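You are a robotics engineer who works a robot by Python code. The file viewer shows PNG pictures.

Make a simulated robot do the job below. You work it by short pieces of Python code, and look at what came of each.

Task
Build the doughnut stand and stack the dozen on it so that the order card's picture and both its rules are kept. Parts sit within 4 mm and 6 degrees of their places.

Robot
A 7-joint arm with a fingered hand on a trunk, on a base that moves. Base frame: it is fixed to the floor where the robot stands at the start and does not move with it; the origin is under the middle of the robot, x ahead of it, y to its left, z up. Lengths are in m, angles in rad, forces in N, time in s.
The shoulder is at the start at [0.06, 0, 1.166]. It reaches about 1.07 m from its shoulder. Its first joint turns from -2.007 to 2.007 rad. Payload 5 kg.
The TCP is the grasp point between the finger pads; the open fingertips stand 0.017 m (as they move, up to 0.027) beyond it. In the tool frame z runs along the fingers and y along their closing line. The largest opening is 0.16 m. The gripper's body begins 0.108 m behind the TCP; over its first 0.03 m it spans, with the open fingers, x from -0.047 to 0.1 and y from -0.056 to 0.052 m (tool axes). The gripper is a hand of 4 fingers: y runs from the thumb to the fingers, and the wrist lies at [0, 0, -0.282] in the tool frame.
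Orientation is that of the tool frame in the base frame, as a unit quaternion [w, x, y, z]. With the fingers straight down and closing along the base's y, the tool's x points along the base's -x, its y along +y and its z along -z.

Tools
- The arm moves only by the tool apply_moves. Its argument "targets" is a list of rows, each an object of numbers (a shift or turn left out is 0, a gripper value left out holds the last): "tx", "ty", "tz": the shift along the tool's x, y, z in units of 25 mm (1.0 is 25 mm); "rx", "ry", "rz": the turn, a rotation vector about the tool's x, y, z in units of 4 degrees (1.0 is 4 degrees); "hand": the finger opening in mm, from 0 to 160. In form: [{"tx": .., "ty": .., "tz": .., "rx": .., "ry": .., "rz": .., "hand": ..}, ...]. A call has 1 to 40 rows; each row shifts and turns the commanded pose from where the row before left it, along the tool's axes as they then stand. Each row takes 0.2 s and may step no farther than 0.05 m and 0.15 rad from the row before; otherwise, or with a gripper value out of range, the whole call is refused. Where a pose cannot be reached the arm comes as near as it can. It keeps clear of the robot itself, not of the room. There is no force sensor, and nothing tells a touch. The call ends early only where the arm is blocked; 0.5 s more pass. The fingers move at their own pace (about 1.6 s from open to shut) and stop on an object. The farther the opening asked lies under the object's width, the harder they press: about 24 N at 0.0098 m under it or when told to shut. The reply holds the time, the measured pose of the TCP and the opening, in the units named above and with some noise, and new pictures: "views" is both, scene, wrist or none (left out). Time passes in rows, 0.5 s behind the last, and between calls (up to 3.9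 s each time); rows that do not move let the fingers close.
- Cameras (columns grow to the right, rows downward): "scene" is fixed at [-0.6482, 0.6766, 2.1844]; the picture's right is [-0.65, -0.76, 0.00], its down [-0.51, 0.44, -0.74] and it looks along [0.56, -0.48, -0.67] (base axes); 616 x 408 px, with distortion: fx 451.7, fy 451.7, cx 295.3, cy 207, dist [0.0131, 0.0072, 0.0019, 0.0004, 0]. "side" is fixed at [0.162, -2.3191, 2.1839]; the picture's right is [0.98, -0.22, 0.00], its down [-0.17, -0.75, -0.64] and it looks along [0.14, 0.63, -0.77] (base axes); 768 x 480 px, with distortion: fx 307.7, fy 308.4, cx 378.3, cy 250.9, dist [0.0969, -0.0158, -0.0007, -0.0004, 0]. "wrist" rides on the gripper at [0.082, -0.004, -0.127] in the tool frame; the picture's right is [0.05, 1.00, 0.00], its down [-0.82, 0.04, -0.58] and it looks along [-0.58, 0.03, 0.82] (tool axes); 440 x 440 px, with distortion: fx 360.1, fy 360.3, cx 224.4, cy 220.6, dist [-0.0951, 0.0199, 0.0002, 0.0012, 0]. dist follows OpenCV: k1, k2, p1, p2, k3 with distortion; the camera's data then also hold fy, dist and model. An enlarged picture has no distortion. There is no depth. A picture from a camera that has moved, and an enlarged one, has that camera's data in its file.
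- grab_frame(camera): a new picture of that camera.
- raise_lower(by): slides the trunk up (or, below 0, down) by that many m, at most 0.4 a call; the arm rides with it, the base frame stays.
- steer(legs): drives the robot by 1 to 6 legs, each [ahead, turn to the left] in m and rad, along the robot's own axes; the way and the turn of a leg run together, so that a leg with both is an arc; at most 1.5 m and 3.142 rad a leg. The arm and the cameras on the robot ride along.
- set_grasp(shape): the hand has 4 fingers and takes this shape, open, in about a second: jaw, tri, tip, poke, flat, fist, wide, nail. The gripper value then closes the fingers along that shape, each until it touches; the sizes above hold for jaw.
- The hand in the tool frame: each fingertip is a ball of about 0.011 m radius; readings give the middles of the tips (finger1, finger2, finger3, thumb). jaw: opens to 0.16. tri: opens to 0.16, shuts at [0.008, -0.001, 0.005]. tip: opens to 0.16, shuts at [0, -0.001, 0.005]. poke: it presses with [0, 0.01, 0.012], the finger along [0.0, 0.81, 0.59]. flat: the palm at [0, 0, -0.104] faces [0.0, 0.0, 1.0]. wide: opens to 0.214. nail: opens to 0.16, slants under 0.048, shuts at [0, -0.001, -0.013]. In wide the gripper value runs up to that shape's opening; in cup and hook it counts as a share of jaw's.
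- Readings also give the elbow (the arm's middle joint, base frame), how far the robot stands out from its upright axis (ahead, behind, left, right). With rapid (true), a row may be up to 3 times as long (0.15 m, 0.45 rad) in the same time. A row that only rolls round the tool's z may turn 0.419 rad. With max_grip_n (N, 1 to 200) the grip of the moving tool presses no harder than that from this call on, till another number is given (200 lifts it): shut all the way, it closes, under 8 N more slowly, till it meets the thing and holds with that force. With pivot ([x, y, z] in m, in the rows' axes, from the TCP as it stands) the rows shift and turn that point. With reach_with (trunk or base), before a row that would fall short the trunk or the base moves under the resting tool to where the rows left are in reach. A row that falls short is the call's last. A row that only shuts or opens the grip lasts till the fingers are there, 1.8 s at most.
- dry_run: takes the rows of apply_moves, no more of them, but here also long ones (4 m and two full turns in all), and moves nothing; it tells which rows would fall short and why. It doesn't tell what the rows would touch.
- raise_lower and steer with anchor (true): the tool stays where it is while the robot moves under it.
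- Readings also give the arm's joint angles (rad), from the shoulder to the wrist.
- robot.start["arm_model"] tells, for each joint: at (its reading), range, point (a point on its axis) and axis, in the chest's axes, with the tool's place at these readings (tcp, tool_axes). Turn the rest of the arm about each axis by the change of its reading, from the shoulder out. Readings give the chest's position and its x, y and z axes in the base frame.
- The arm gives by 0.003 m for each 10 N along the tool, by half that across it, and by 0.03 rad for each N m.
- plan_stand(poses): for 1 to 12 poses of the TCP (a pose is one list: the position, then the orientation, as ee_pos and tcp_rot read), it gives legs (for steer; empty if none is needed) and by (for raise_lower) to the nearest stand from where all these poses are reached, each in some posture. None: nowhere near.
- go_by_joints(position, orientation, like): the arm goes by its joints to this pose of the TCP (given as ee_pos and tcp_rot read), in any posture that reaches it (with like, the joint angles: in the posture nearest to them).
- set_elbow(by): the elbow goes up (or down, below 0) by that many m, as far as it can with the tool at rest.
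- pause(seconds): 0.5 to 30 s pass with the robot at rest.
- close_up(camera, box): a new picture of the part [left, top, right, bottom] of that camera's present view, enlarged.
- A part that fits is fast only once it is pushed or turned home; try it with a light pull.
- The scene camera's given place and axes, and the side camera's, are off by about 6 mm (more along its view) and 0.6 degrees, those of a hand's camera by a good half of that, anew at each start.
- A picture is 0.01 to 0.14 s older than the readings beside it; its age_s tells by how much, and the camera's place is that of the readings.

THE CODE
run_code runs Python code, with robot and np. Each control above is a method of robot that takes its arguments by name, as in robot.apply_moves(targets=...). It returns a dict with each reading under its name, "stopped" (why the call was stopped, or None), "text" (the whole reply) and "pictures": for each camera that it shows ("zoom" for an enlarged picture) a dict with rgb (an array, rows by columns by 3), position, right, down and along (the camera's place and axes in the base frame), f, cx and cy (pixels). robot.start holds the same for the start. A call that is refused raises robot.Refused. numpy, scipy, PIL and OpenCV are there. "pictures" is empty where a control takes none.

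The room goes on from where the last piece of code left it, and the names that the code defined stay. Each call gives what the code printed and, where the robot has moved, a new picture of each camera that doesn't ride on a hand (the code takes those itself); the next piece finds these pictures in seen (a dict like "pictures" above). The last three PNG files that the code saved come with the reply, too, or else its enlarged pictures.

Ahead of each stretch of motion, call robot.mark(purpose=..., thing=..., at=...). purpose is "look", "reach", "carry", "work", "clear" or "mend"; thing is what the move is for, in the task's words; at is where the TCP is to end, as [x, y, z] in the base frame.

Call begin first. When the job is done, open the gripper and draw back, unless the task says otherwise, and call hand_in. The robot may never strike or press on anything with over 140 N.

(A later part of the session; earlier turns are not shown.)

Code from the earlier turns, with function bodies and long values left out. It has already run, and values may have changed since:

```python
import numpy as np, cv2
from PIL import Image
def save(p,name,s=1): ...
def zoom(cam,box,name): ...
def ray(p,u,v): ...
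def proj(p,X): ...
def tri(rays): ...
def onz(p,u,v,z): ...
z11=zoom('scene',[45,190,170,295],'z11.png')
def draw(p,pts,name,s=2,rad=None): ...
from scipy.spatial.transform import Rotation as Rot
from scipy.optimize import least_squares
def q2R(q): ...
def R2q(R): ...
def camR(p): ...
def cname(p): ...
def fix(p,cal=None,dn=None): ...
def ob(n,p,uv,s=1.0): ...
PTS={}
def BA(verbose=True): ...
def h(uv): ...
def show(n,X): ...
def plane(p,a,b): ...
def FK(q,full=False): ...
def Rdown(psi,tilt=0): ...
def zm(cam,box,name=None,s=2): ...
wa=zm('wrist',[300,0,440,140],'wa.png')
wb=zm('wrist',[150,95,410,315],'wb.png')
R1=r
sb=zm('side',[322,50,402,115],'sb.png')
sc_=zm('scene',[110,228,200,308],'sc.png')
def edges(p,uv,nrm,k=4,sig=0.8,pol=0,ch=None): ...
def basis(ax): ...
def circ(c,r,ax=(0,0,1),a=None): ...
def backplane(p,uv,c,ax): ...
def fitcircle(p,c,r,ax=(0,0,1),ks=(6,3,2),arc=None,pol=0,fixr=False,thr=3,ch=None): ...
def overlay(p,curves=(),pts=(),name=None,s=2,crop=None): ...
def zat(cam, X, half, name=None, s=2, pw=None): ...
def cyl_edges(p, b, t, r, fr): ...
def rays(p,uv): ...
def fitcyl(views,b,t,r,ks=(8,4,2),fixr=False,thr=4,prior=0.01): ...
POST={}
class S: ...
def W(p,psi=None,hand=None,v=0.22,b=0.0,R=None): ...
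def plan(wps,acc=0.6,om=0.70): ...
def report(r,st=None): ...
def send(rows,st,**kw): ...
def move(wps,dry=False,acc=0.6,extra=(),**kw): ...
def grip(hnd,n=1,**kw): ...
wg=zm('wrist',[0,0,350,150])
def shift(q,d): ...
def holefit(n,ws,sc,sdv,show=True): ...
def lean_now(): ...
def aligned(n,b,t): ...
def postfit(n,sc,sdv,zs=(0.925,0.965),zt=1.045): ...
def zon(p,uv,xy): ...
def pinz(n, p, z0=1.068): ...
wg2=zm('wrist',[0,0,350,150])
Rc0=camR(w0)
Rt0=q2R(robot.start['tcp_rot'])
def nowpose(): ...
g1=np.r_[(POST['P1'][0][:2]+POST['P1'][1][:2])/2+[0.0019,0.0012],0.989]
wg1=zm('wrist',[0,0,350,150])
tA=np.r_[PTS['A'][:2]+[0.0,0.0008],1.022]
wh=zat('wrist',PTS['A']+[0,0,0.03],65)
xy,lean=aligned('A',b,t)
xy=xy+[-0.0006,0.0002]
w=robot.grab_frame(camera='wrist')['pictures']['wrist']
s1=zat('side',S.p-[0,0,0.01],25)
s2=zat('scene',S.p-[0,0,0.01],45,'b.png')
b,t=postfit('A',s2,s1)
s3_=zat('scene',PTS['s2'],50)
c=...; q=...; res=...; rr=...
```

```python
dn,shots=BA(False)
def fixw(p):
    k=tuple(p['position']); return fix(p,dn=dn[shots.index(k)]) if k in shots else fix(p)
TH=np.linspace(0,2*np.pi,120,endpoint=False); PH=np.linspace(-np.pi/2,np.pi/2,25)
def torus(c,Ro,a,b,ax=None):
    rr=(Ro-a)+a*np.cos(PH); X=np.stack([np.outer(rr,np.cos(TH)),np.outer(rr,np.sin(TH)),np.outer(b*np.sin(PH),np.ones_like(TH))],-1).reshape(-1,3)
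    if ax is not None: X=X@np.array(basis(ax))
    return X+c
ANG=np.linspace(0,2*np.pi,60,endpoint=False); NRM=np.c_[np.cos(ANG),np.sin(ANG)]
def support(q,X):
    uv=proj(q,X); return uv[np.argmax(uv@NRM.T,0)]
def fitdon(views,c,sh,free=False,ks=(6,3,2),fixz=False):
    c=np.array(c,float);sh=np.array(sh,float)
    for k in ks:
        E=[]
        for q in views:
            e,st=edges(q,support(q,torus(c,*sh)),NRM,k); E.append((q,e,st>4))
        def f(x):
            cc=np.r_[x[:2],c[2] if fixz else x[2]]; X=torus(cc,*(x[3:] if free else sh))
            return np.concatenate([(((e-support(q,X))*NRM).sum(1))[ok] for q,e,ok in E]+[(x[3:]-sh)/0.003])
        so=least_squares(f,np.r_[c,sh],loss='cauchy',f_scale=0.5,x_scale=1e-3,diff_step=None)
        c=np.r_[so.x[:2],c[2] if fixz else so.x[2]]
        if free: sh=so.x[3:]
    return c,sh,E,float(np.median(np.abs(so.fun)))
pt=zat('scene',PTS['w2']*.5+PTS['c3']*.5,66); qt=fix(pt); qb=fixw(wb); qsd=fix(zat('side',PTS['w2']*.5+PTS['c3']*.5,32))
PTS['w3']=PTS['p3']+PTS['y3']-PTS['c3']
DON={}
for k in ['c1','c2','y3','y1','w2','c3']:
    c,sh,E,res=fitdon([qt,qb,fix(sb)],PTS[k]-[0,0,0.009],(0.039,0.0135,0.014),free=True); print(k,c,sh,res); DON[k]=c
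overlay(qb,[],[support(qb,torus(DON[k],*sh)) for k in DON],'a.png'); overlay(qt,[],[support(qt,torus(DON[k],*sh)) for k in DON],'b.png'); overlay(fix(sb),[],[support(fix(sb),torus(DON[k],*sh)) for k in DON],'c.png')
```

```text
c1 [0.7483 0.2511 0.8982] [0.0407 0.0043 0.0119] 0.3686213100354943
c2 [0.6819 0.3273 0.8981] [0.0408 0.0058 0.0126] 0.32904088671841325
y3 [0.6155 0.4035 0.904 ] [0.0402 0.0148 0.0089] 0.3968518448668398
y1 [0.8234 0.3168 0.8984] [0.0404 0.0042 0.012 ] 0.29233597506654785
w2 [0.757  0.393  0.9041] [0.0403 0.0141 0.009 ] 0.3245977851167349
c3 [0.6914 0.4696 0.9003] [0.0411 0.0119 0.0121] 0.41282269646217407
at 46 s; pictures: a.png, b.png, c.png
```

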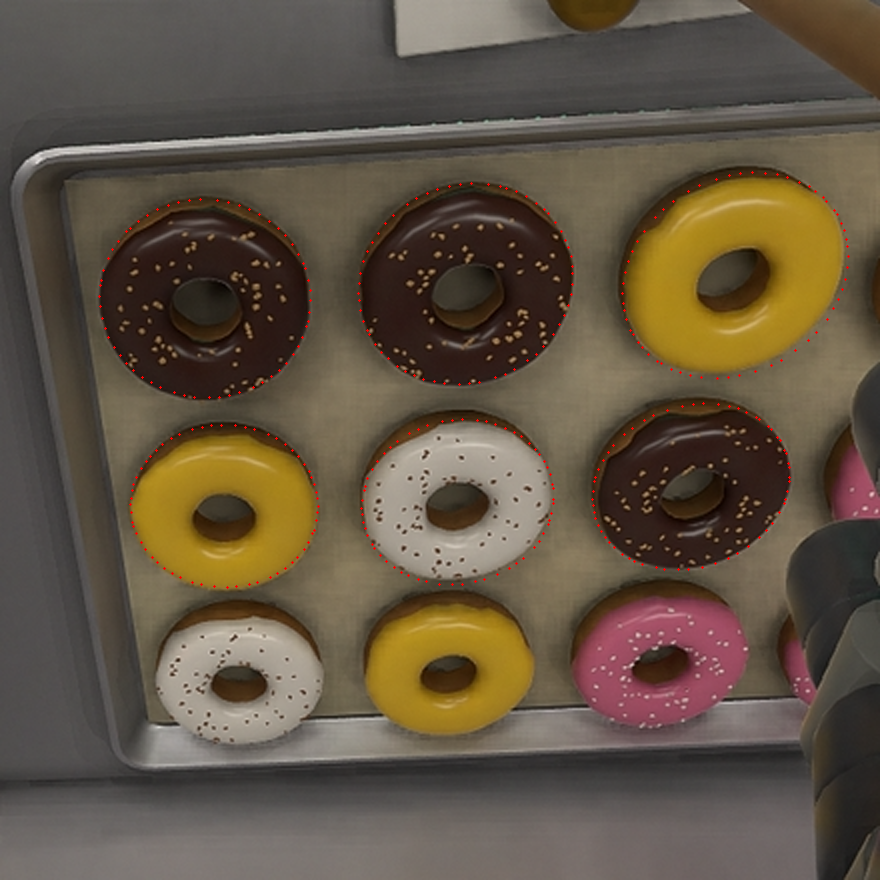

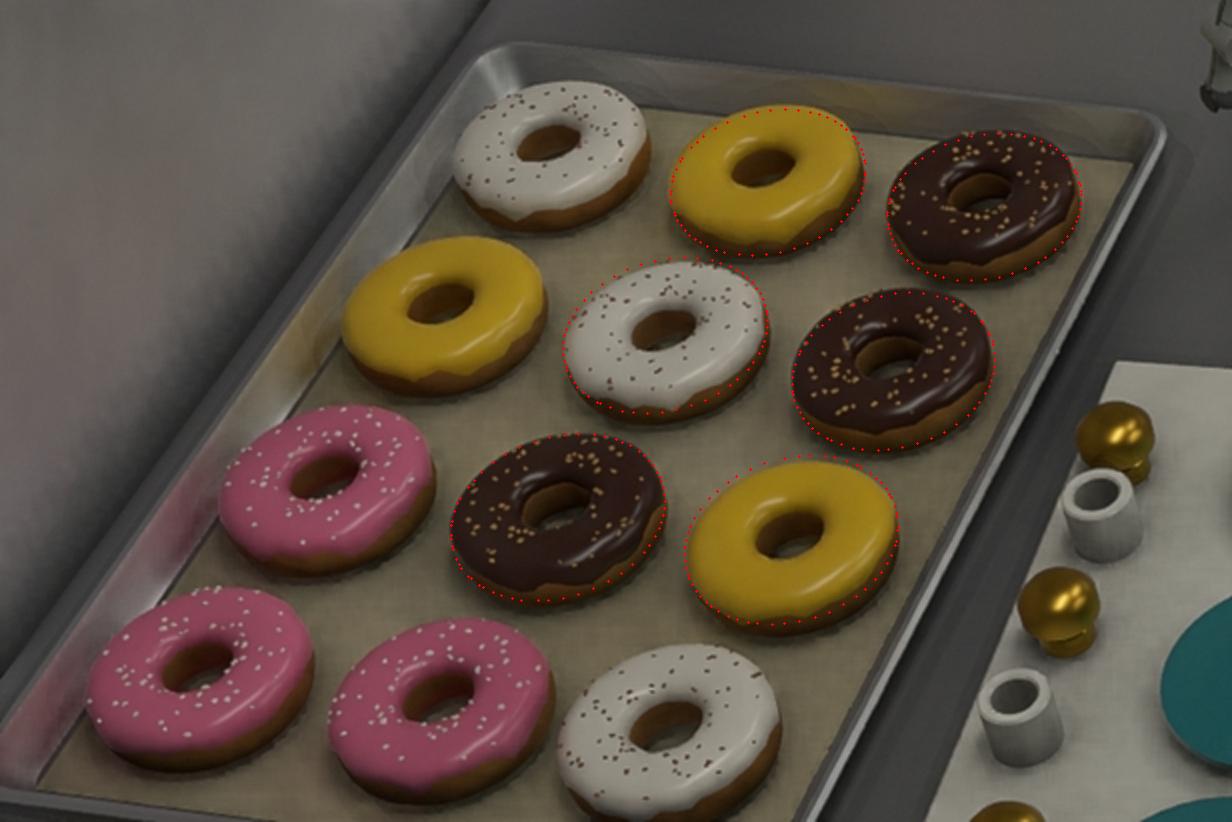

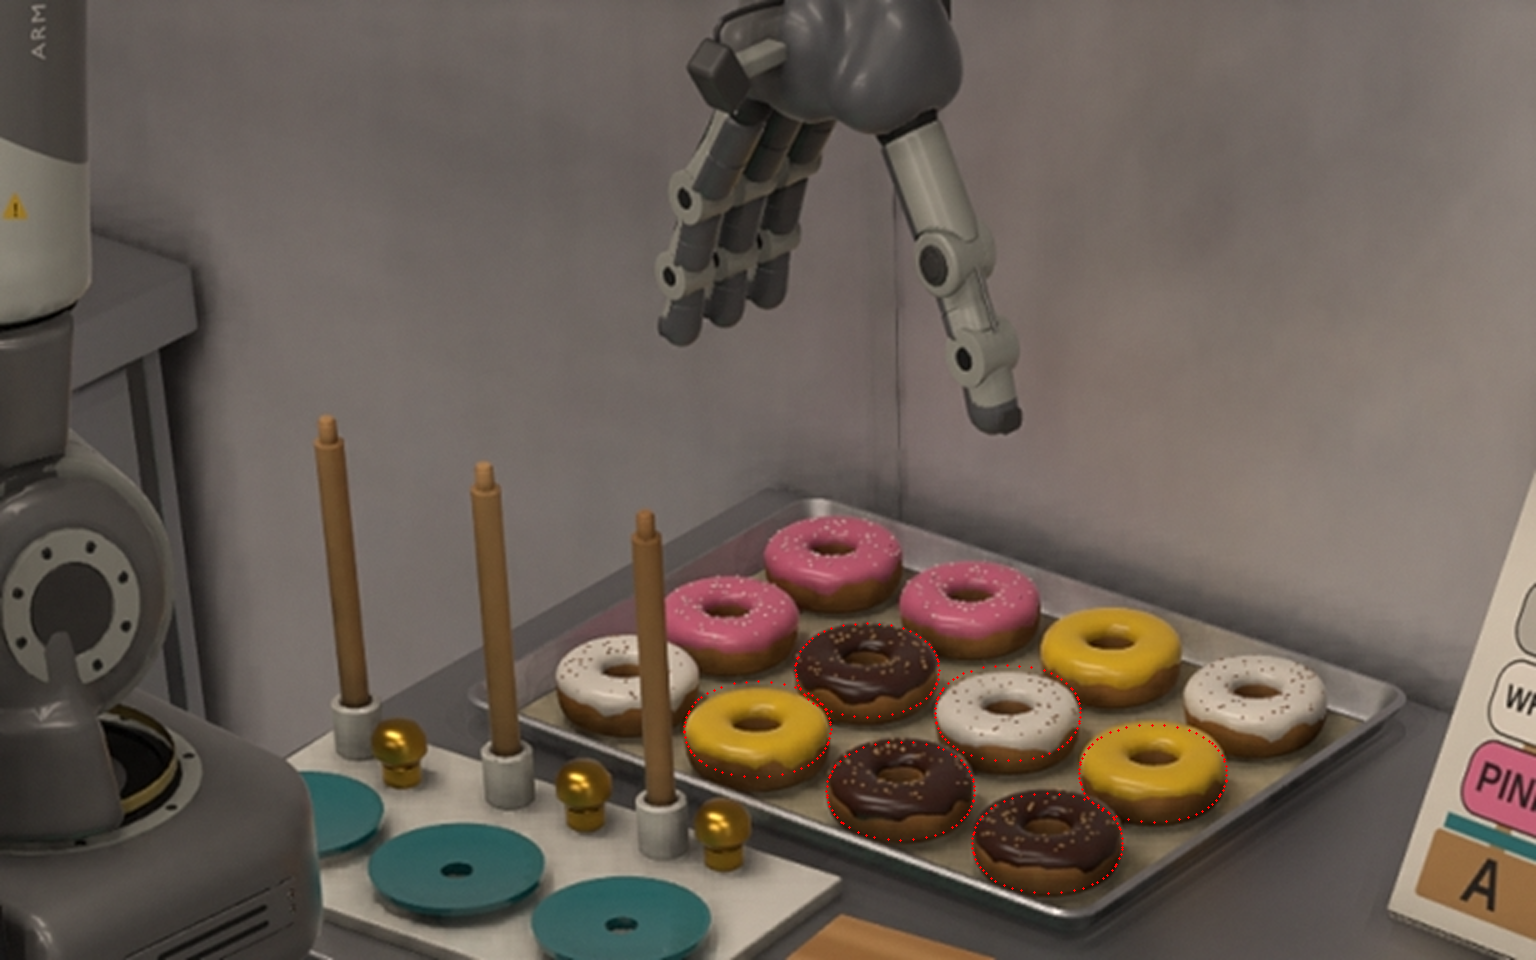

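```python
def torus(c,Ro,a,b,ax=None,n=3.0):
    cs,sn=np.abs(np.cos(PH))**(2/n),np.sign(PH)*np.abs(np.sin(PH))**(2/n)
    rr=(Ro-a)+a*cs; X=np.stack([np.outer(rr,np.cos(TH)),np.outer(rr,np.sin(TH)),np.outer(b*sn,np.ones_like(TH))],-1).reshape(-1,3)
    if ax is not None: X=X@np.array(basis(ax))
    return X+c
for k in ['c1','c2','c3','y1']:
    print(k,fitdon([qt,qb,fix(sb)],np.r_[DON[k][:2],0.8983],(0.040,0.0135,0.014),free=True,ks=(3,2))[:2])
SH=(0.0402,0.013,0.0138)
for k in ['c1','c2','y3','w3','y1','w2','c3','p3','w1','y2','p1','p2']:
    c0=np.r_[(DON[k] if k in DON else PTS[k]+[0.001,0.0025,0])[:2],0.8983]
    V=[fix(z11),fix(sb)]+([qb] if k not in ('w3','p3','p2') else [])
    c,sh,E,res=fitdon(V,c0,SH,fixz=True,ks=(4,2,2)); DON[k]=c; print(k,c,round(res,2))
ks_=['c1','c2','y3','w3','y1','w2','c3','p3','w1','y2','p1','p2']; G=np.array([[i%4,i//4,1] for i in range(12)],float)
M=np.linalg.lstsq(G,np.array([DON[k][:2] for k in ks_]),rcond=None)[0]; print(M,np.round((G@M-np.array([DON[k][:2] for k in ks_]))*1e3,1))
U=M[0]/np.linalg.norm(M[0]);V_=np.array([U[1],-U[0]]); O=M[2]
def uvt(X): return np.round(np.array([(X[:2]-O)@U,(X[:2]-O)@V_,X[2]]),4)
q11=fix(z11)
print('paper corner',uvt(tri([ray(qb,*h((66,181))),ray(qt,*h((1134,162)))])[0]),uvt(tri([ray(qb,*h((148,722))),ray(qt,*h((520,100)))])[0]))
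for n,uv in [('paper near left',(180,690)),('paper near right',(759,760))]: print(n,uvt(onz(q11,*h(uv),0.8845)))
# rim heights: front rim line seen from the wrist and the scene camera
def line2(p1,a1,b1,p2,a2,b2,along,val):
    n1,o1=plane(p1,a1,b1);n2,o2=plane(p2,a2,b2); A=np.r_[along,0]
    return uvt(np.linalg.solve(np.array([n1,n2,A]),[n1@o1,n2@o2,val+O@along]))
print('front rim outer',line2(qb,(100,145),(800,101),qt,(1160,150),(830,790),U,0.1))
for z in (0.906,):
    for n,p,uv in [('front outer',qb,(400,125)),('front inner',qb,(400,136)),('right outer',qb,(55,440)),('right inner',qb,(66,440)),('back outer',qb,(450,761)),('left outer',q11,(450,738)),('left inner',q11,(450,724))]: print(n,uvt(onz(p,*h(uv),z)))
print('rim corner',uvt(tri([ray(qb,*h((25,163))),ray(qt,*h((1160,118)))])[0]))
for k in ['k1','k2','k3','P1','P2','P3']: print(k,uvt(PTS[k]))
for k in ['c1','c2']:
    c,rr,e,res=fitcircle(qb,DON[k]+[0,0,0.005],0.0125,ks=(5,3,2)); print('hole',c,rr,res)
```

```text
c1 (array([0.7483, 0.2511, 0.8982]), array([0.0405, 0.0128, 0.0138]))
c2 (array([0.6818, 0.3274, 0.8982]), array([0.0405, 0.0147, 0.0142]))
c3 (array([0.691 , 0.4693, 0.8982]), array([0.0406, 0.0136, 0.0138]))
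y1 (array([0.8235, 0.3168, 0.8984]), array([0.0404, 0.0129, 0.0138]))
c1 [0.7482 0.251  0.8983] 0.34
c2 [0.6817 0.3273 0.8983] 0.36
y3 [0.6153 0.4032 0.8983] 0.36
w3 [0.5546 0.4834 0.8983] 0.37
y1 [0.8234 0.3169 0.8983] 0.33
w2 [0.7571 0.3929 0.8983] 0.34
c3 [0.6909 0.4691 0.8983] 0.37
p3 [0.6245 0.5452 0.8983] 0.42
w1 [0.8988 0.3825 0.8983] 0.41
y2 [0.8326 0.4587 0.8983] 0.4
p1 [0.7662 0.535  0.8983] 0.43
p2 [0.7    0.6116 0.8983] 0.39
[[-0.0658  0.0766]
 [ 0.0747  0.0654]
 [ 0.7484  0.2511]] [[ 0.2  0.2]
 [ 0.9  0.4]
 [ 1.6  1.1]
 [-3.5 -2.5]
 [-0.3 -0.4]
 [ 0.2  0.3]
 [ 0.7  0.6]
 [ 1.3  1.1]
 [-1.  -0.6]
 [-0.5 -0.3]
 [ 0.1  0. ]
 [ 0.5  0.1]]
paper corner [-0.0495 -0.0473  0.8858] [-0.049   0.247   0.8814]
paper near left [0.3579 0.242  0.8845]
paper near right [ 0.3526 -0.039   0.8845]
front rim outer [ 0.1    -0.0675  0.904 ]
front outer [ 0.074  -0.0684  0.906 ]
front inner [ 0.0741 -0.0645  0.906 ]
right outer [-0.0663  0.0554  0.906 ]
right inner [-0.0617  0.0557  0.906 ]
back outer [0.1059 0.2597 0.906 ]
left outer [0.378  0.0908 0.906 ]
left inner [0.3706 0.0947 0.906 ]
rim corner [-0.0594 -0.0607  0.9053]
k1 [ 0.3391 -0.1488  0.9123]
k2 [ 0.2247 -0.1251  0.9123]
k3 [ 0.1349 -0.115   0.9129]
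P1 [ 0.3812 -0.1364  1.0694]
P2 [ 0.2767 -0.1296  1.0694]
P3 [ 0.1718 -0.1221  1.0692]
hole [0.7488 0.2516 0.9033] 0.013832636741201798 0.2499854402263891
hole [0.6824 0.3281 0.9033] 0.013722827025030037 0.2926614051568071
at 46 s; pictures: none, as the robot has not moved
```

```python
c,sh,E,res=fitdon([fix(z11),fix(sb),fix(sc_)],np.r_[(DON['p3']+DON['y3']-DON['c3'])[:2],0.8983],SH,fixz=True,ks=(3,2)); DON['w3']=c; print(c,res)
def hand_spheres(op,shape='jaw',drift=0.0):
    out=[]; y=op/2+0.011; f=(y-0.011)/0.08
    def chain(x,tip,dj,mj,base,sg=1,r=0.0125):
        P=[np.array(v) for v in (tip,dj,mj,base)]
        for a,b,r0,r1 in zip(P[:-1],P[1:],(0.011,r,r+.001),(r,r+.001,r+.001)):
            for t in np.linspace(0,1,5): v=a+(b-a)*t; out.append([x,sg*v[0],v[1],r0+(r1-r0)*t])
    act=((y,0.0065),(y+0.026*(1-f)+0.002,-0.008-0.012*f),(0.068+0.012*f,-0.05),(0.04,-0.104))
    for x in (-0.03,0,0.03):
        if shape=='jaw' or x==0: chain(x,*act)
        else: chain(x,(0.122-0.028*drift,-0.0125+0.018*drift),(0.108-0.018*drift,-0.035+0.014*drift),(0.08-0.008*drift,-0.067+0.008*drift),(0.04,-0.104))
    chain(0,(y+0.002,0.004),(y+0.002+0.022*(1-f),-0.014-0.008*f),(0.07+0.012*f,-0.052),(0.04,-0.104),-1,0.014)
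    for x in (0.06,0.085): out.append([x,0,-0.132,0.02])
    out.append([0,0,-0.16,0.058])
    return np.array(out)
def d_cyl(P,c,r,z0,z1):
    a=np.linalg.norm(P[:,:2]-np.array(c)[:2],axis=1)-r; b=np.maximum(P[:,2]-z1,z0-P[:,2])
    return np.where((a<0)&(b<0),np.maximum(a,b),np.hypot(np.maximum(a,0),np.maximum(b,0)))
def d_don(P,c):
    a=np.abs(np.linalg.norm(P[:,:2]-c[:2],axis=1)-0.027)-0.0035; b=np.abs(P[:,2]-c[2])-0.004
    return np.hypot(np.maximum(a,0),np.maximum(b,0))-0.010
def d_tray(P):
    u=(P[:,:2]-O)@U; v=(P[:,:2]-O)@V_; o=np.maximum(np.maximum(-0.049-u,u-0.355),np.maximum(-0.047-v,v-0.245))
    a=np.array([0,0.8843]);b=np.array([0.0135,0.9055]);c=np.array([0.021,0.9055]);X=np.c_[o,P[:,2]];ds=[]
    for s,e in ((a,b),(b,c),(c,np.array([0.019,0.885]))):
        t=np.clip((X-s)@(e-s)/((e-s)@(e-s)),0,1); ds.append(np.linalg.norm(X-s-t[:,None]*(e-s),axis=1))
    return np.min(ds,0)
def d_board(P):
    e=(PTS['C']-PTS['A']);e[2]=0;e/=np.linalg.norm(e);n=np.array([-e[1],e[0],0]);d=P-PTS['B']
    return np.linalg.norm(np.maximum(np.c_[np.abs(d@e)-0.17,np.abs(d@n)-0.06,P[:,2]-0.9172],0),axis=1)
def clear(p,psi,HS,obs):
    P=np.array(p)+HS[:,:3]@Rdown(psi).T; return min((float((f(P)-HS[:,3]).min()),n) for n,f in obs.items())
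FIXO={'tray':d_tray,'board':d_board}
for k in '123':
    FIXO['k'+k]=lambda P,k=k:d_cyl(P,PTS['k'+k],0.015,0.89,0.927); FIXO['cup'+k]=lambda P,k=k:d_cyl(P,PTS['P'+k],0.0137,0.89,0.919)
for k in 'ABC': FIXO['post'+k]=lambda P,k=k:d_cyl(P,PTS[k],0.008,0.9,1.069)
HS=hand_spheres(0.112)
for s_,rest in [('s1',['s2','s3']),('s2',['s3']),('s3',[])]:
    obs=dict(FIXO); obs.update({k:(lambda P,k=k:d_cyl(P,PTS[k],0.048,0.89,0.903)) for k in rest})
    print(s_,[(psi,round(clear(np.r_[PTS[s_][:2],0.907],psi,HS,obs)[0]*1e3),clear(np.r_[PTS[s_][:2],0.907],psi,HS,obs)[1]) for psi in range(-20,111,10)])
for n in 'ABC':
    obs={k:f for k,f in FIXO.items() if k!='post'+n}
    print(n,[(psi,round(clear(np.r_[PTS[n][:2],0.969],psi,HS,obs)[0]*1e3)) for psi in range(-90,61,10)])
for k in ['s1','s2','s3']:
    q=fix(s3_); c,rr,e,res=fitcircle(q,PTS[k],0.009,ks=(3,2)); print(k,PTS[k],c)
for cp,cR,r in S.log[-1:]: print(cp)
```

```text
[0.5506 0.4806 0.8983] 0.6144028976780215
s1 [(-20, -12, 'k1'), (-10, -7, 'cup1'), (0, -6, 'cup1'), (10, 5, 'cup1'), (20, -4, 's2'), (30, -11, 's2'), (40, -11, 's2'), (50, -11, 's2'), (60, -11, 's2'), (70, -3, 's2'), (80, 8, 's2'), (90, 19, 'cup2'), (100, 6, 'k1'), (110, -7, 'k1')]
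s2 [(-20, -1, 'k2'), (-10, -5, 'cup2'), (0, -6, 'cup2'), (10, 2, 'cup2'), (20, -3, 's3'), (30, -11, 's3'), (40, -11, 's3'), (50, -11, 's3'), (60, -11, 's3'), (70, -3, 's3'), (80, 8, 's3'), (90, 17, 'cup3'), (100, 12, 'k2'), (110, 1, 'k2')]
s3 [(-20, -12, 'k3'), (-10, -3, 'k3'), (0, -5, 'cup3'), (10, 0, 'cup3'), (20, 12, 'cup3'), (30, 25, 'k2'), (40, 25, 'board'), (50, 25, 'board'), (60, 26, 'board'), (70, 30, 'board'), (80, 36, 'board'), (90, 42, 'k3'), (100, 29, 'k3'), (110, 16, 'k3')]
A [(-90, 23), (-80, 34), (-70, 34), (-60, 34), (-50, 34), (-40, 35), (-30, 34), (-20, 34), (-10, 34), (0, 34), (10, 34), (20, 31), (30, 19), (40, 11), (50, 9), (60, 15)]
B [(-90, 23), (-80, 34), (-70, 34), (-60, 24), (-50, 18), (-40, 16), (-30, 21), (-20, 29), (-10, 34), (0, 30), (10, 17), (20, 8), (30, 7), (40, 11), (50, 9), (60, 10)]
C [(-90, 34), (-80, 34), (-70, 34), (-60, 24), (-50, 18), (-40, 16), (-30, 20), (-20, 29), (-10, 34), (0, 30), (10, 17), (20, 8), (30, 7), (40, 14), (50, 12), (60, 10)]
s1 [0.3504 0.3646 0.8996] [0.3512 0.3649 0.8996]
s2 [0.4275 0.286  0.8995] [0.4283 0.2864 0.8995]
s3 [0.5056 0.2076 0.8992] [0.5056 0.208  0.8992]
[0.6208 0.0743 0.9855]
at 46 s; pictures: none, as the robot has not moved
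```

```python
robot.mark(purpose='clear',thing='post in hole A',at=[xy[0],xy[1],1.10])
r=robot.set_grasp(shape='jaw'); S.h=160.; report(r); print(r['fingertips'])
OFF=np.array([0.0009,0.0007,0])
def tcp_for(c,psi,z,yo=-0.001): return np.r_[(np.array(c)+OFF-Rdown(psi)[:,1]*yo)[:2],z]
gs=tcp_for(PTS['s1']+[0.0004,0.0002,0],88,0.9085)
robot.mark(purpose='reach',thing='saucer for post A',at=list(gs))
move([W(np.r_[xy,1.11],R=[0,0,0],hand=130,b=0.03),W(np.r_[xy+[-0.08,0.085],1.10],psi=30,hand=112,b=0.06),W(np.r_[gs[:2],0.975],psi=88,b=0.03),W(gs,v=0.08)],acc=0.5)
print(S.last['fingertips'])
w=robot.grab_frame(camera='wrist')['pictures']['wrist']; save(w,'w.png',2)
s2=zat('scene',S.p+[0,0,0.03],55,'b.png'); s1=zat('side',S.p+[0,0,0.03],28,'a.png')
```

```text
t 46.4 stopped None cmd [0.6208 0.0743 0.9855] 0.0 err mm [-2.4 -1.4 -1. ] deg [-0.14  0.04  0.23] grip 0.1596 q [0.567, 0.208, -0.119, 2.215, -0.113, 0.852, -1.95] trunk 0.215
[[0.0304, 0.0906, 0.0066], [-0.0006, 0.0861, 0.0084], [-0.0295, 0.091, 0.0059], [-0.0002, -0.0862, 0.0071]]
t 50.9 stopped None cmd [0.3507 0.3655 0.9085] 88.0 err mm [-3.8 -1.2  0. ] deg [ 0.16 -0.    0.06] grip 0.1115 q [-0.108, 0.225, 0.422, 2.532, -0.351, 0.475, -1.885] trunk 0.215
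[[0.0298, 0.0668, 0.0061], [0.0005, 0.067, 0.006], [-0.0302, 0.066, 0.0062], [-0.0008, -0.0698, 0.0034]]
at 51 s; pictures: scene, side, w.png, b.png, a.png
```

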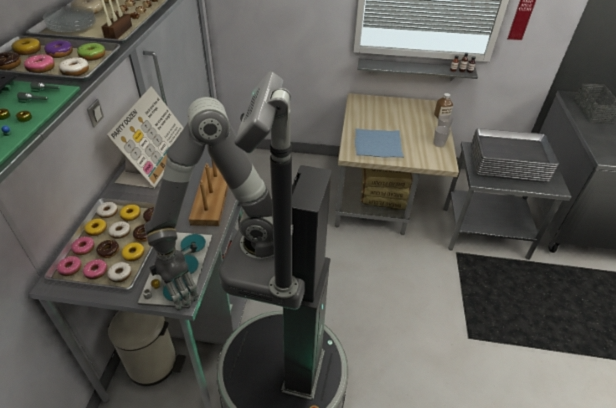

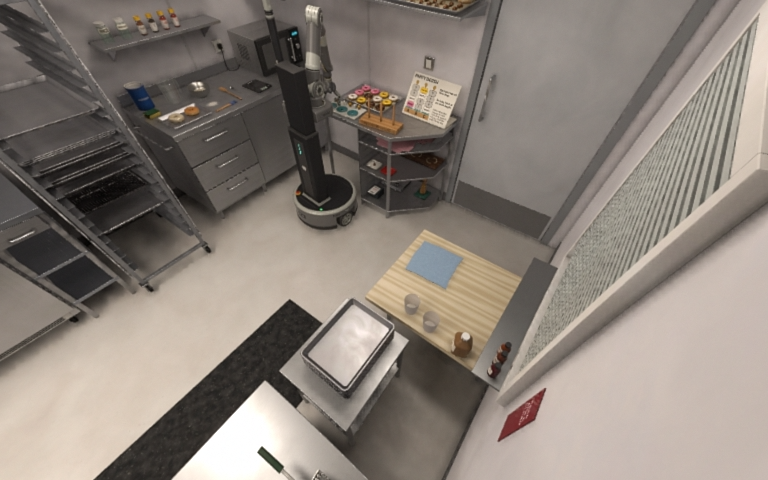

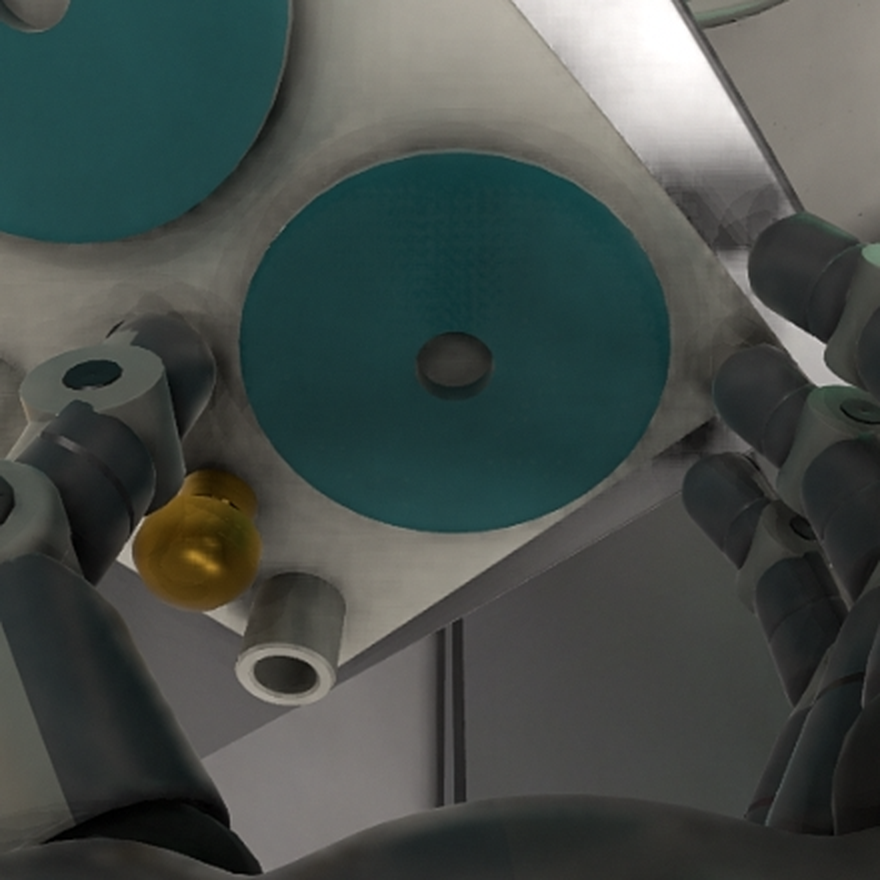

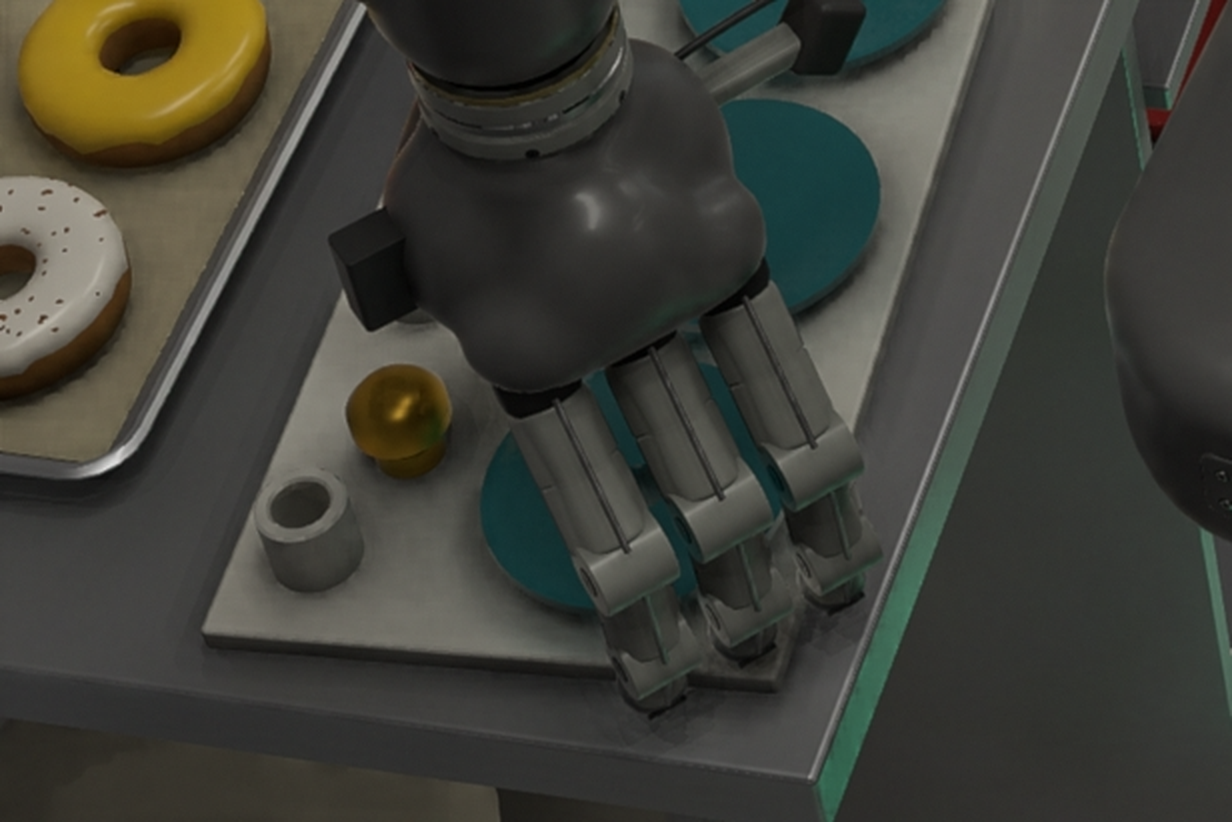

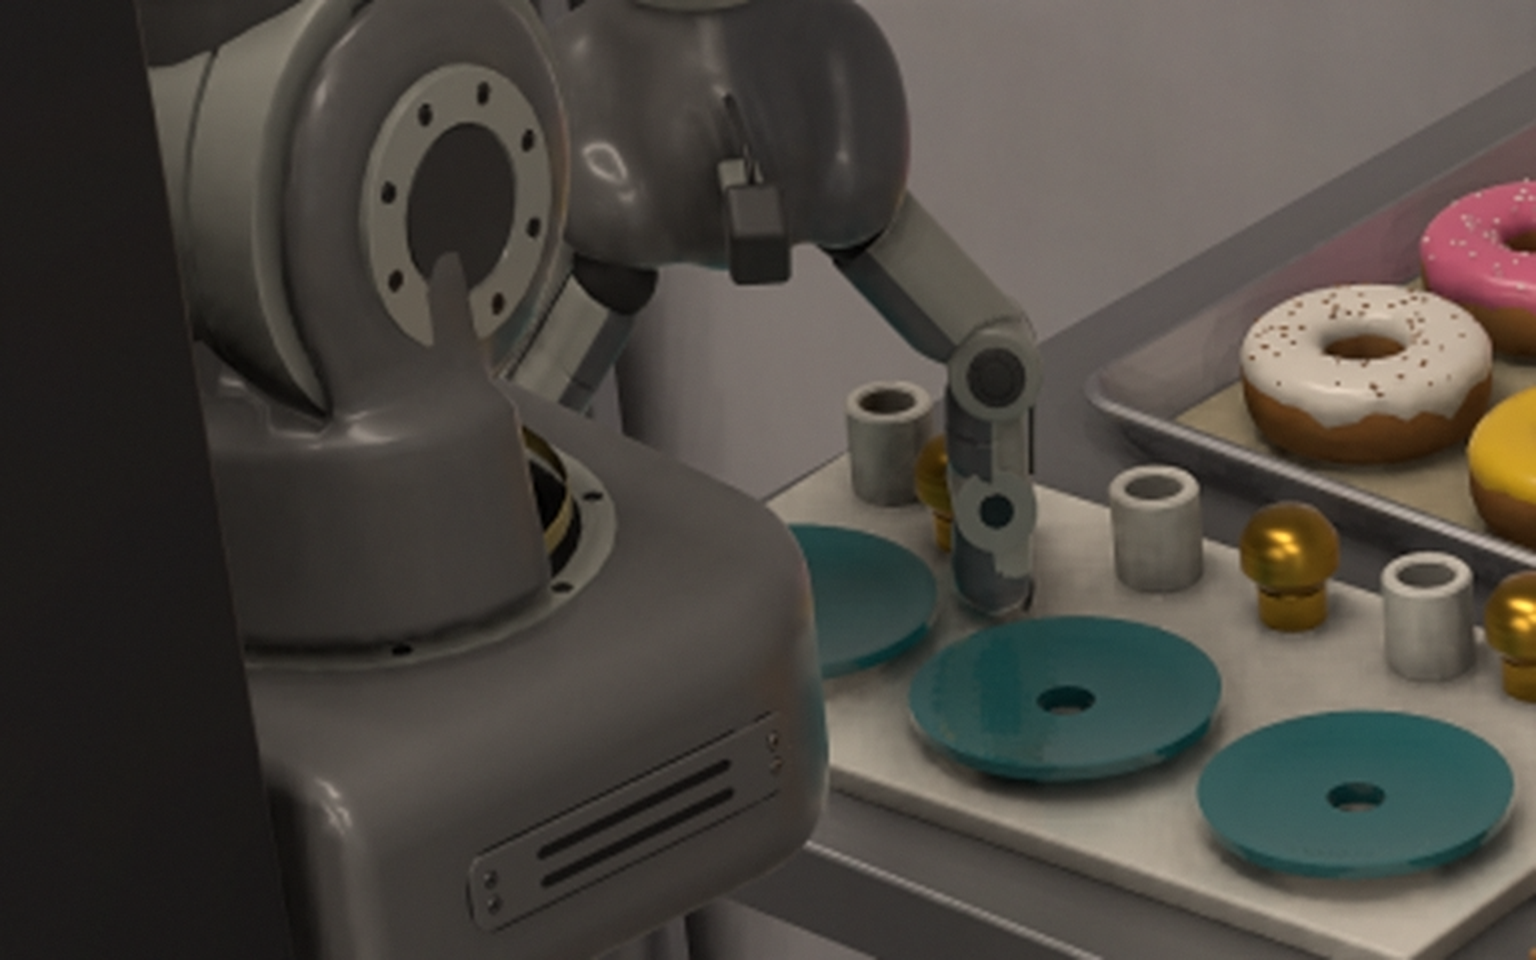

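```python
Mc=q2R(S.log[-1][2]['tcp_rot']).T@camR(w); Mc0=Rt0.T@Rc0; print(np.degrees(Rot.from_matrix(Mc.T@Mc0).as_rotvec()))
# camera in the tool frame: mean over readings
Mc=Rot.from_matrix([Mc,Mc0,q2R(R1['tcp_rot']).T@camR(wa)]).mean().as_matrix()
def atpose(p,P=None,R=None):
    # the wrist picture with its camera placed from a given tool pose (default: the commanded one)
    P=S.p if P is None else P; R=S.R if R is None else R; q=dict(p); C=R@Mc
    q.update(position=P+R@np.array([0.082,-0.004,-0.127]),right=C[:,0],down=C[:,1],along=C[:,2]); return fix(q)
def fitrings(q,c,rings,ax=(0,0,1),ks=(10,4,2),freeax=True,thr=3,axprior=0.05):
    # rings: (radius, height over c, arcs or None); fits the middle and the axis
    c=np.array(c,float);ax=np.array(ax,float);c0=c.copy()
    for k in ks:
        E=[]
        for r,dz,arc in rings:
            a=np.linspace(0,2*np.pi,90,endpoint=False) if arc is None else np.concatenate([np.radians(np.arange(x,y,3.)) for x,y in arc])
            cc=c+ax*dz; uv=proj(q,circ(cc,r,ax,a)); t=proj(q,circ(cc,r,ax,a+.01))-uv; n=np.stack([t[:,1],-t[:,0]],1); n/=np.linalg.norm(n,axis=1)[:,None]
            e,st=edges(q,uv,n,k); E.append(e[st>thr])
        def f(x):
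            A=np.r_[x[3:5],1];A/=np.linalg.norm(A);o=[]
            for (r,dz,arc),e in zip(rings,E):
                cc=x[:3]+A*dz; o.append((np.linalg.norm(backplane(q,e,cc,A)-cc,axis=1)-r)/(((cc-q['position'])@q['along'])/q['f']))
            return np.concatenate(o+[x[3:5]/(axprior if freeax else 1e-5),(x[:3]-c0)/0.02])
        so=least_squares(f,np.r_[c,ax[:2]/ax[2]],loss='cauchy',f_scale=0.5,x_scale=[1e-3]*3+[.02]*2)
        c=so.x[:3];ax=np.r_[so.x[3:5],1];ax/=np.linalg.norm(ax)
    return c,ax,E,float(np.median(np.abs(so.fun)))
ws=zm('wrist',[100,55,355,310]); q=atpose(ws)
c,ax,E,res=fitrings(q,np.r_[PTS['s1'][:2]+[0.003,0],0.9025],[(0.048,0,None)],ks=(14,6,3,2),freeax=False); print(c,ax,res,'tool',S.R.T@(c-S.p))
c2,rr,e,res=fitcircle(q,c-[0,0,0.003],0.009,ks=(5,3,2),arc=[(88+90,88+270)]); print(c2,rr,res)
overlay(q,[circ(c-[0,0,0.003],0.009)],E+[e],'a.png')
print(nowpose()[0]-S.p)
```

```text
[0.0847 0.0702 0.0139]
[0.3522 0.364  0.9013] [-0.  0.  1.] 0.18258842306760154 tool [ 0.0015 -0.0016  0.0072]
[0.3522 0.364  0.8983] 0.008959386051101798 0.1533134166906252
[-0.0037 -0.0017  0.0007]
at 51 s; pictures: a.png
```

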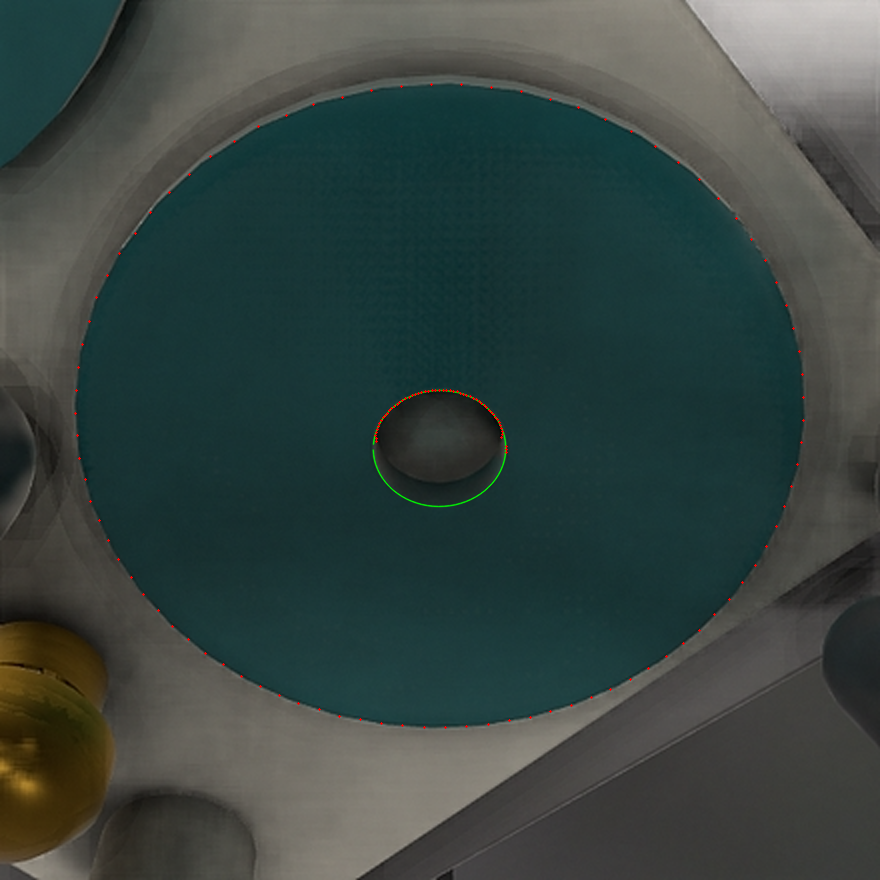

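```python
LEAN=np.radians(-1.3)
def lv(psi,a=None): return Rdown(psi)@np.array([LEAN if a is None else a,0,0])
gs2=S.p+S.R@np.array([0.001,-0.0005,0.0023])
move([W(gs2,R=lv(88),v=0.02)],extra=[0],max_grip_n=10)
print(S.last['fingertips'])
w=robot.grab_frame(camera='wrist')['pictures']['wrist']; save(w,'w.png',2)
def saucer_in_hand(guess=(0,-0.001,0.005),name='a.png'):
    ws=zm('wrist',[100,55,355,310]); q=atpose(ws); up=S.R@np.array([0,np.sin(LEAN)*-1,-1.]); up=np.array([0,0,1.])
    c,ax,E,res=fitrings(q,S.p+S.R@np.array(guess),[(0.048,0,None)],ks=(14,6,3),freeax=False)
    c,ax,E,res=fitrings(q,c,[(0.048,0,None),(0.009,-0.003,[(S.psi+90,S.psi+270)])],ks=(8,4,2))
    print('saucer',c,'tilt deg',np.degrees(ax[:2]),round(res,2),'tool',S.R.T@(c-S.p)); overlay(q,[circ(c-0.003*ax,0.009,ax)],E,name); return c,ax,q
c,ax,q=saucer_in_hand()
```

```text
t 53.3 stopped None cmd [0.3512 0.3645 0.9062] 88.0 err mm [-2.  -2.   0.6] deg [-0.03 -0.33  0.06] grip 0.0829 q [-0.077, 0.236, 0.433, 2.527, -0.325, 0.482, -1.932] trunk 0.215
[[0.0297, 0.0438, 0.0058], [0.0, 0.0527, 0.0064], [-0.0309, 0.0458, 0.0057], [0.0, -0.0609, 0.004]]
saucer [0.3525 0.3642 0.8999] tilt deg [0.2821 0.0528] 0.15 tool [ 0.0003 -0.0014  0.0063]
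at 53 s; pictures: scene, side, w.png, a.png
```

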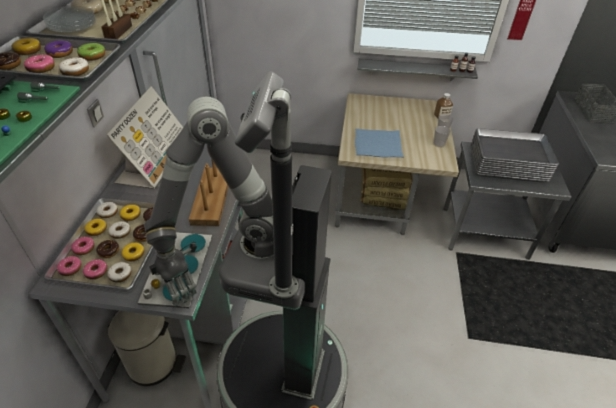

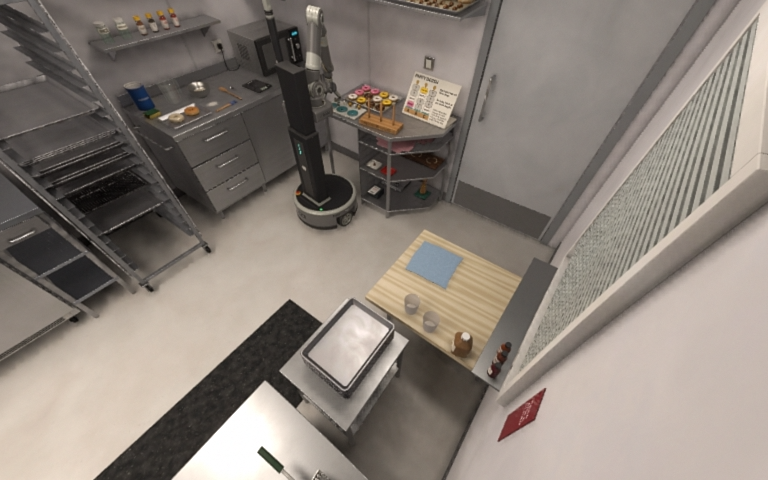

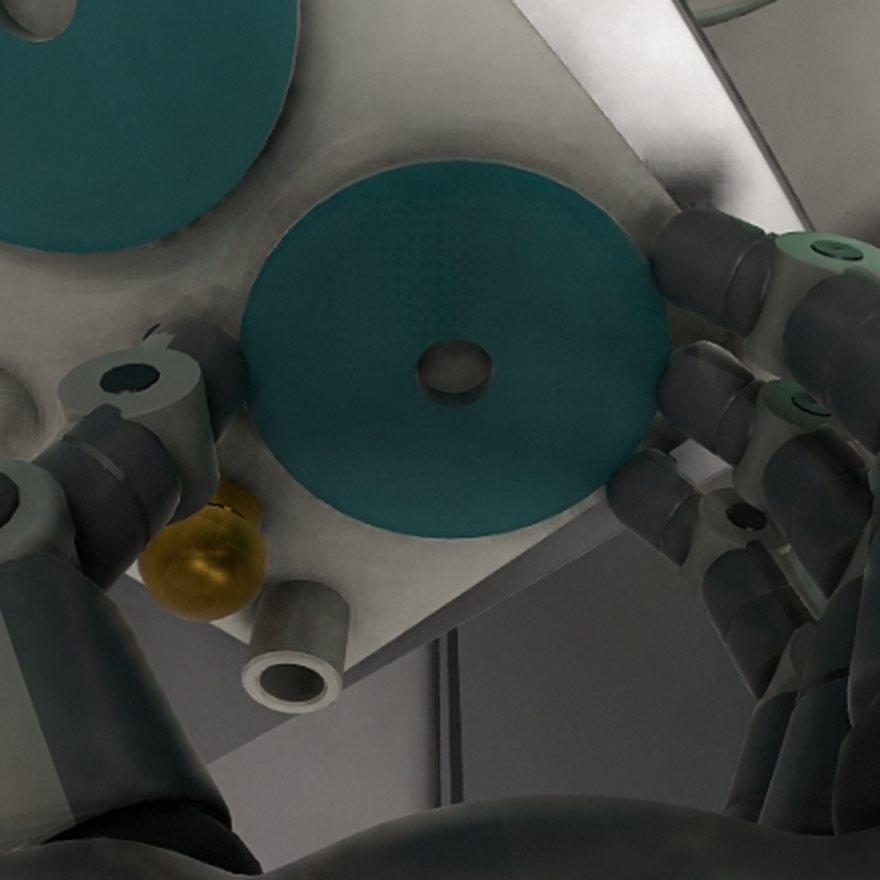

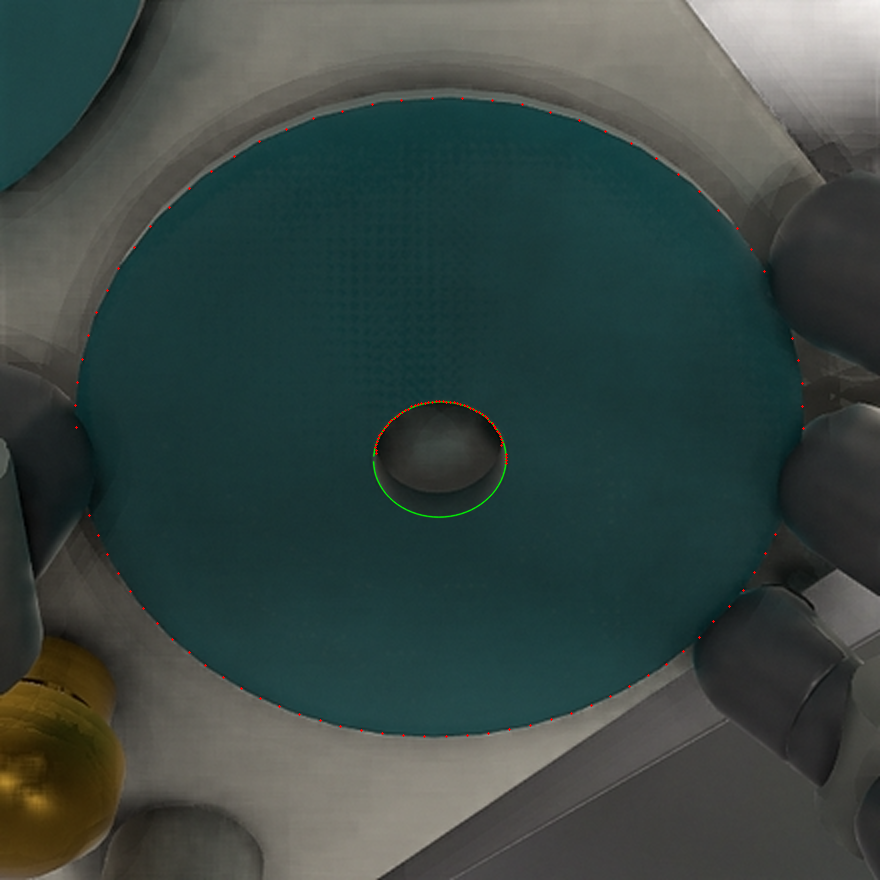

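```python
TOP={}
def tops(names='ABC',z0=0.925,name='b.png'):
    a=zat('scene',PTS['B']+[0,0,0.08],62); d=zat('side',PTS['B']+[0,0,0.08],30); Es=[];Ed=[]
    for n in names:
        H=PTS[n]; V=[(fix(a),np.linspace(0,1,50)),(fix(d),np.linspace(0,1,50))]
        b,t,rr,E,res=fitcyl(V,np.r_[H[:2],z0],np.r_[H[:2],1.05],0.0079,ks=(5,3,2),fixr=True,thr=2)
        TOP[n]=b+(t-b)*(1.066-b[2])/(t[2]-b[2]); print(n,'foot',np.round((b-H)[:2]*1e3,1),'top',np.round((TOP[n]-H)[:2]*1e3,1),round(res,2),'shoulder',round(pinz(t,a)[1],4)); Es.append(E[0][1]);Ed.append(E[1][1])
    i1=overlay(fix(a),[],Es,s=2,crop=(PTS['B']+[0,0,0.08],350)); i2=overlay(fix(d),[],Ed,s=1.5,crop=(PTS['B']+[0,0,0.08],350)); Image.fromarray(np.hstack([i1,i2])).save(name)
tops()
```

```text
A foot [-0.  0.] top [-0.1 -0.4] 0.29 shoulder 1.0564
B foot [ 0.1 -0.1] top [-0.4 -0.2] 0.3 shoulder 1.0566
C foot [ 0.5 -0.6] top [ 0.  -0.6] 0.2 shoulder 1.058
at 53 s; pictures: b.png
```

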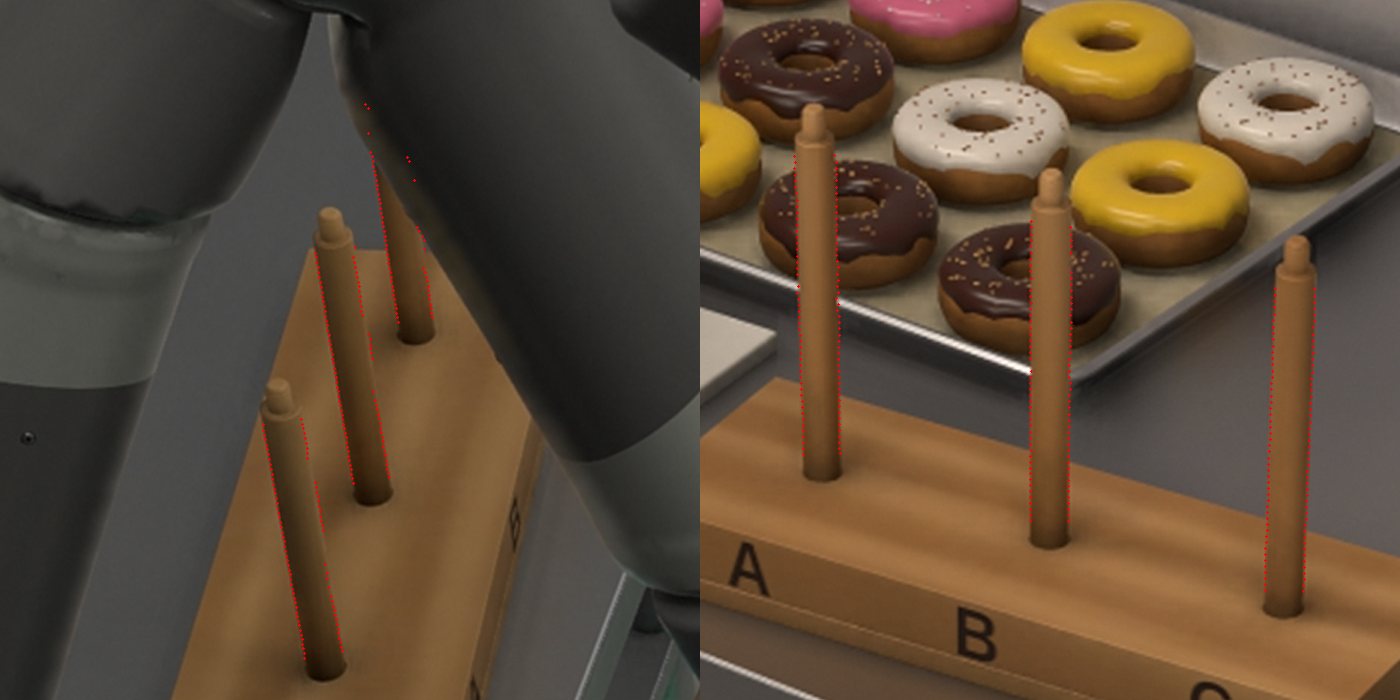

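```python
def over(n,psi,z,off):
    R=Rot.from_rotvec(lv(psi)).as_matrix()@Rdown(psi); return np.r_[(TOP[n]+OFF-R@np.array(off))[:2],z]
tp=over('A',-5,1.092,(0.0003,-0.0014,0.009))
robot.mark(purpose='carry',thing='saucer for post A',at=[tp[0],tp[1],0.97])
move([W(S.p+[0,0,0.07],v=0.1,b=0.03),W(np.r_[tp[:2]+[-0.11,0.12],1.108],psi=25,R=lv(25),b=0.06),W(np.r_[tp[:2],1.112],psi=-5,R=lv(-5),b=0.015),W(tp,v=0.06)],acc=0.45)
print(S.last['fingertips'])
w=robot.grab_frame(camera='wrist')['pictures']['wrist']; save(w,'w.png',2)
c,ax,q=saucer_in_hand()
s2=zat('scene',S.p-[0,0,0.02],45); s1=zat('side',S.p-[0,0,0.02],22)
Image.fromarray(np.hstack([overlay(fix(s2),[circ(c,0.048,ax)],s=2,crop=(c,330)),overlay(fix(s1),[circ(c,0.048,ax)],s=1.3,crop=(c,330))])).save('b.png')
```

```text
t 57.4 stopped None cmd [0.6203 0.0768 1.092 ] -5.0 err mm [-1.7 -1.8  1.1] deg [ 0.08  0.06 -0.16] grip 0.0748 q [0.611, 0.031, -0.042, 2.105, -0.295, 1.182, -1.864] trunk 0.215
[[0.0296, 0.0348, 0.0057], [-0.0002, 0.0464, 0.005], [-0.0299, 0.0461, 0.0073], [0.0003, -0.0554, 0.004]]
saucer [0.6176 0.0774 1.0929] tilt deg [-1.5072  3.7076] 0.53 tool [ 0.0027  0.0004 -0.0009]
at 57 s; pictures: scene, side, w.png, a.png, b.png
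```

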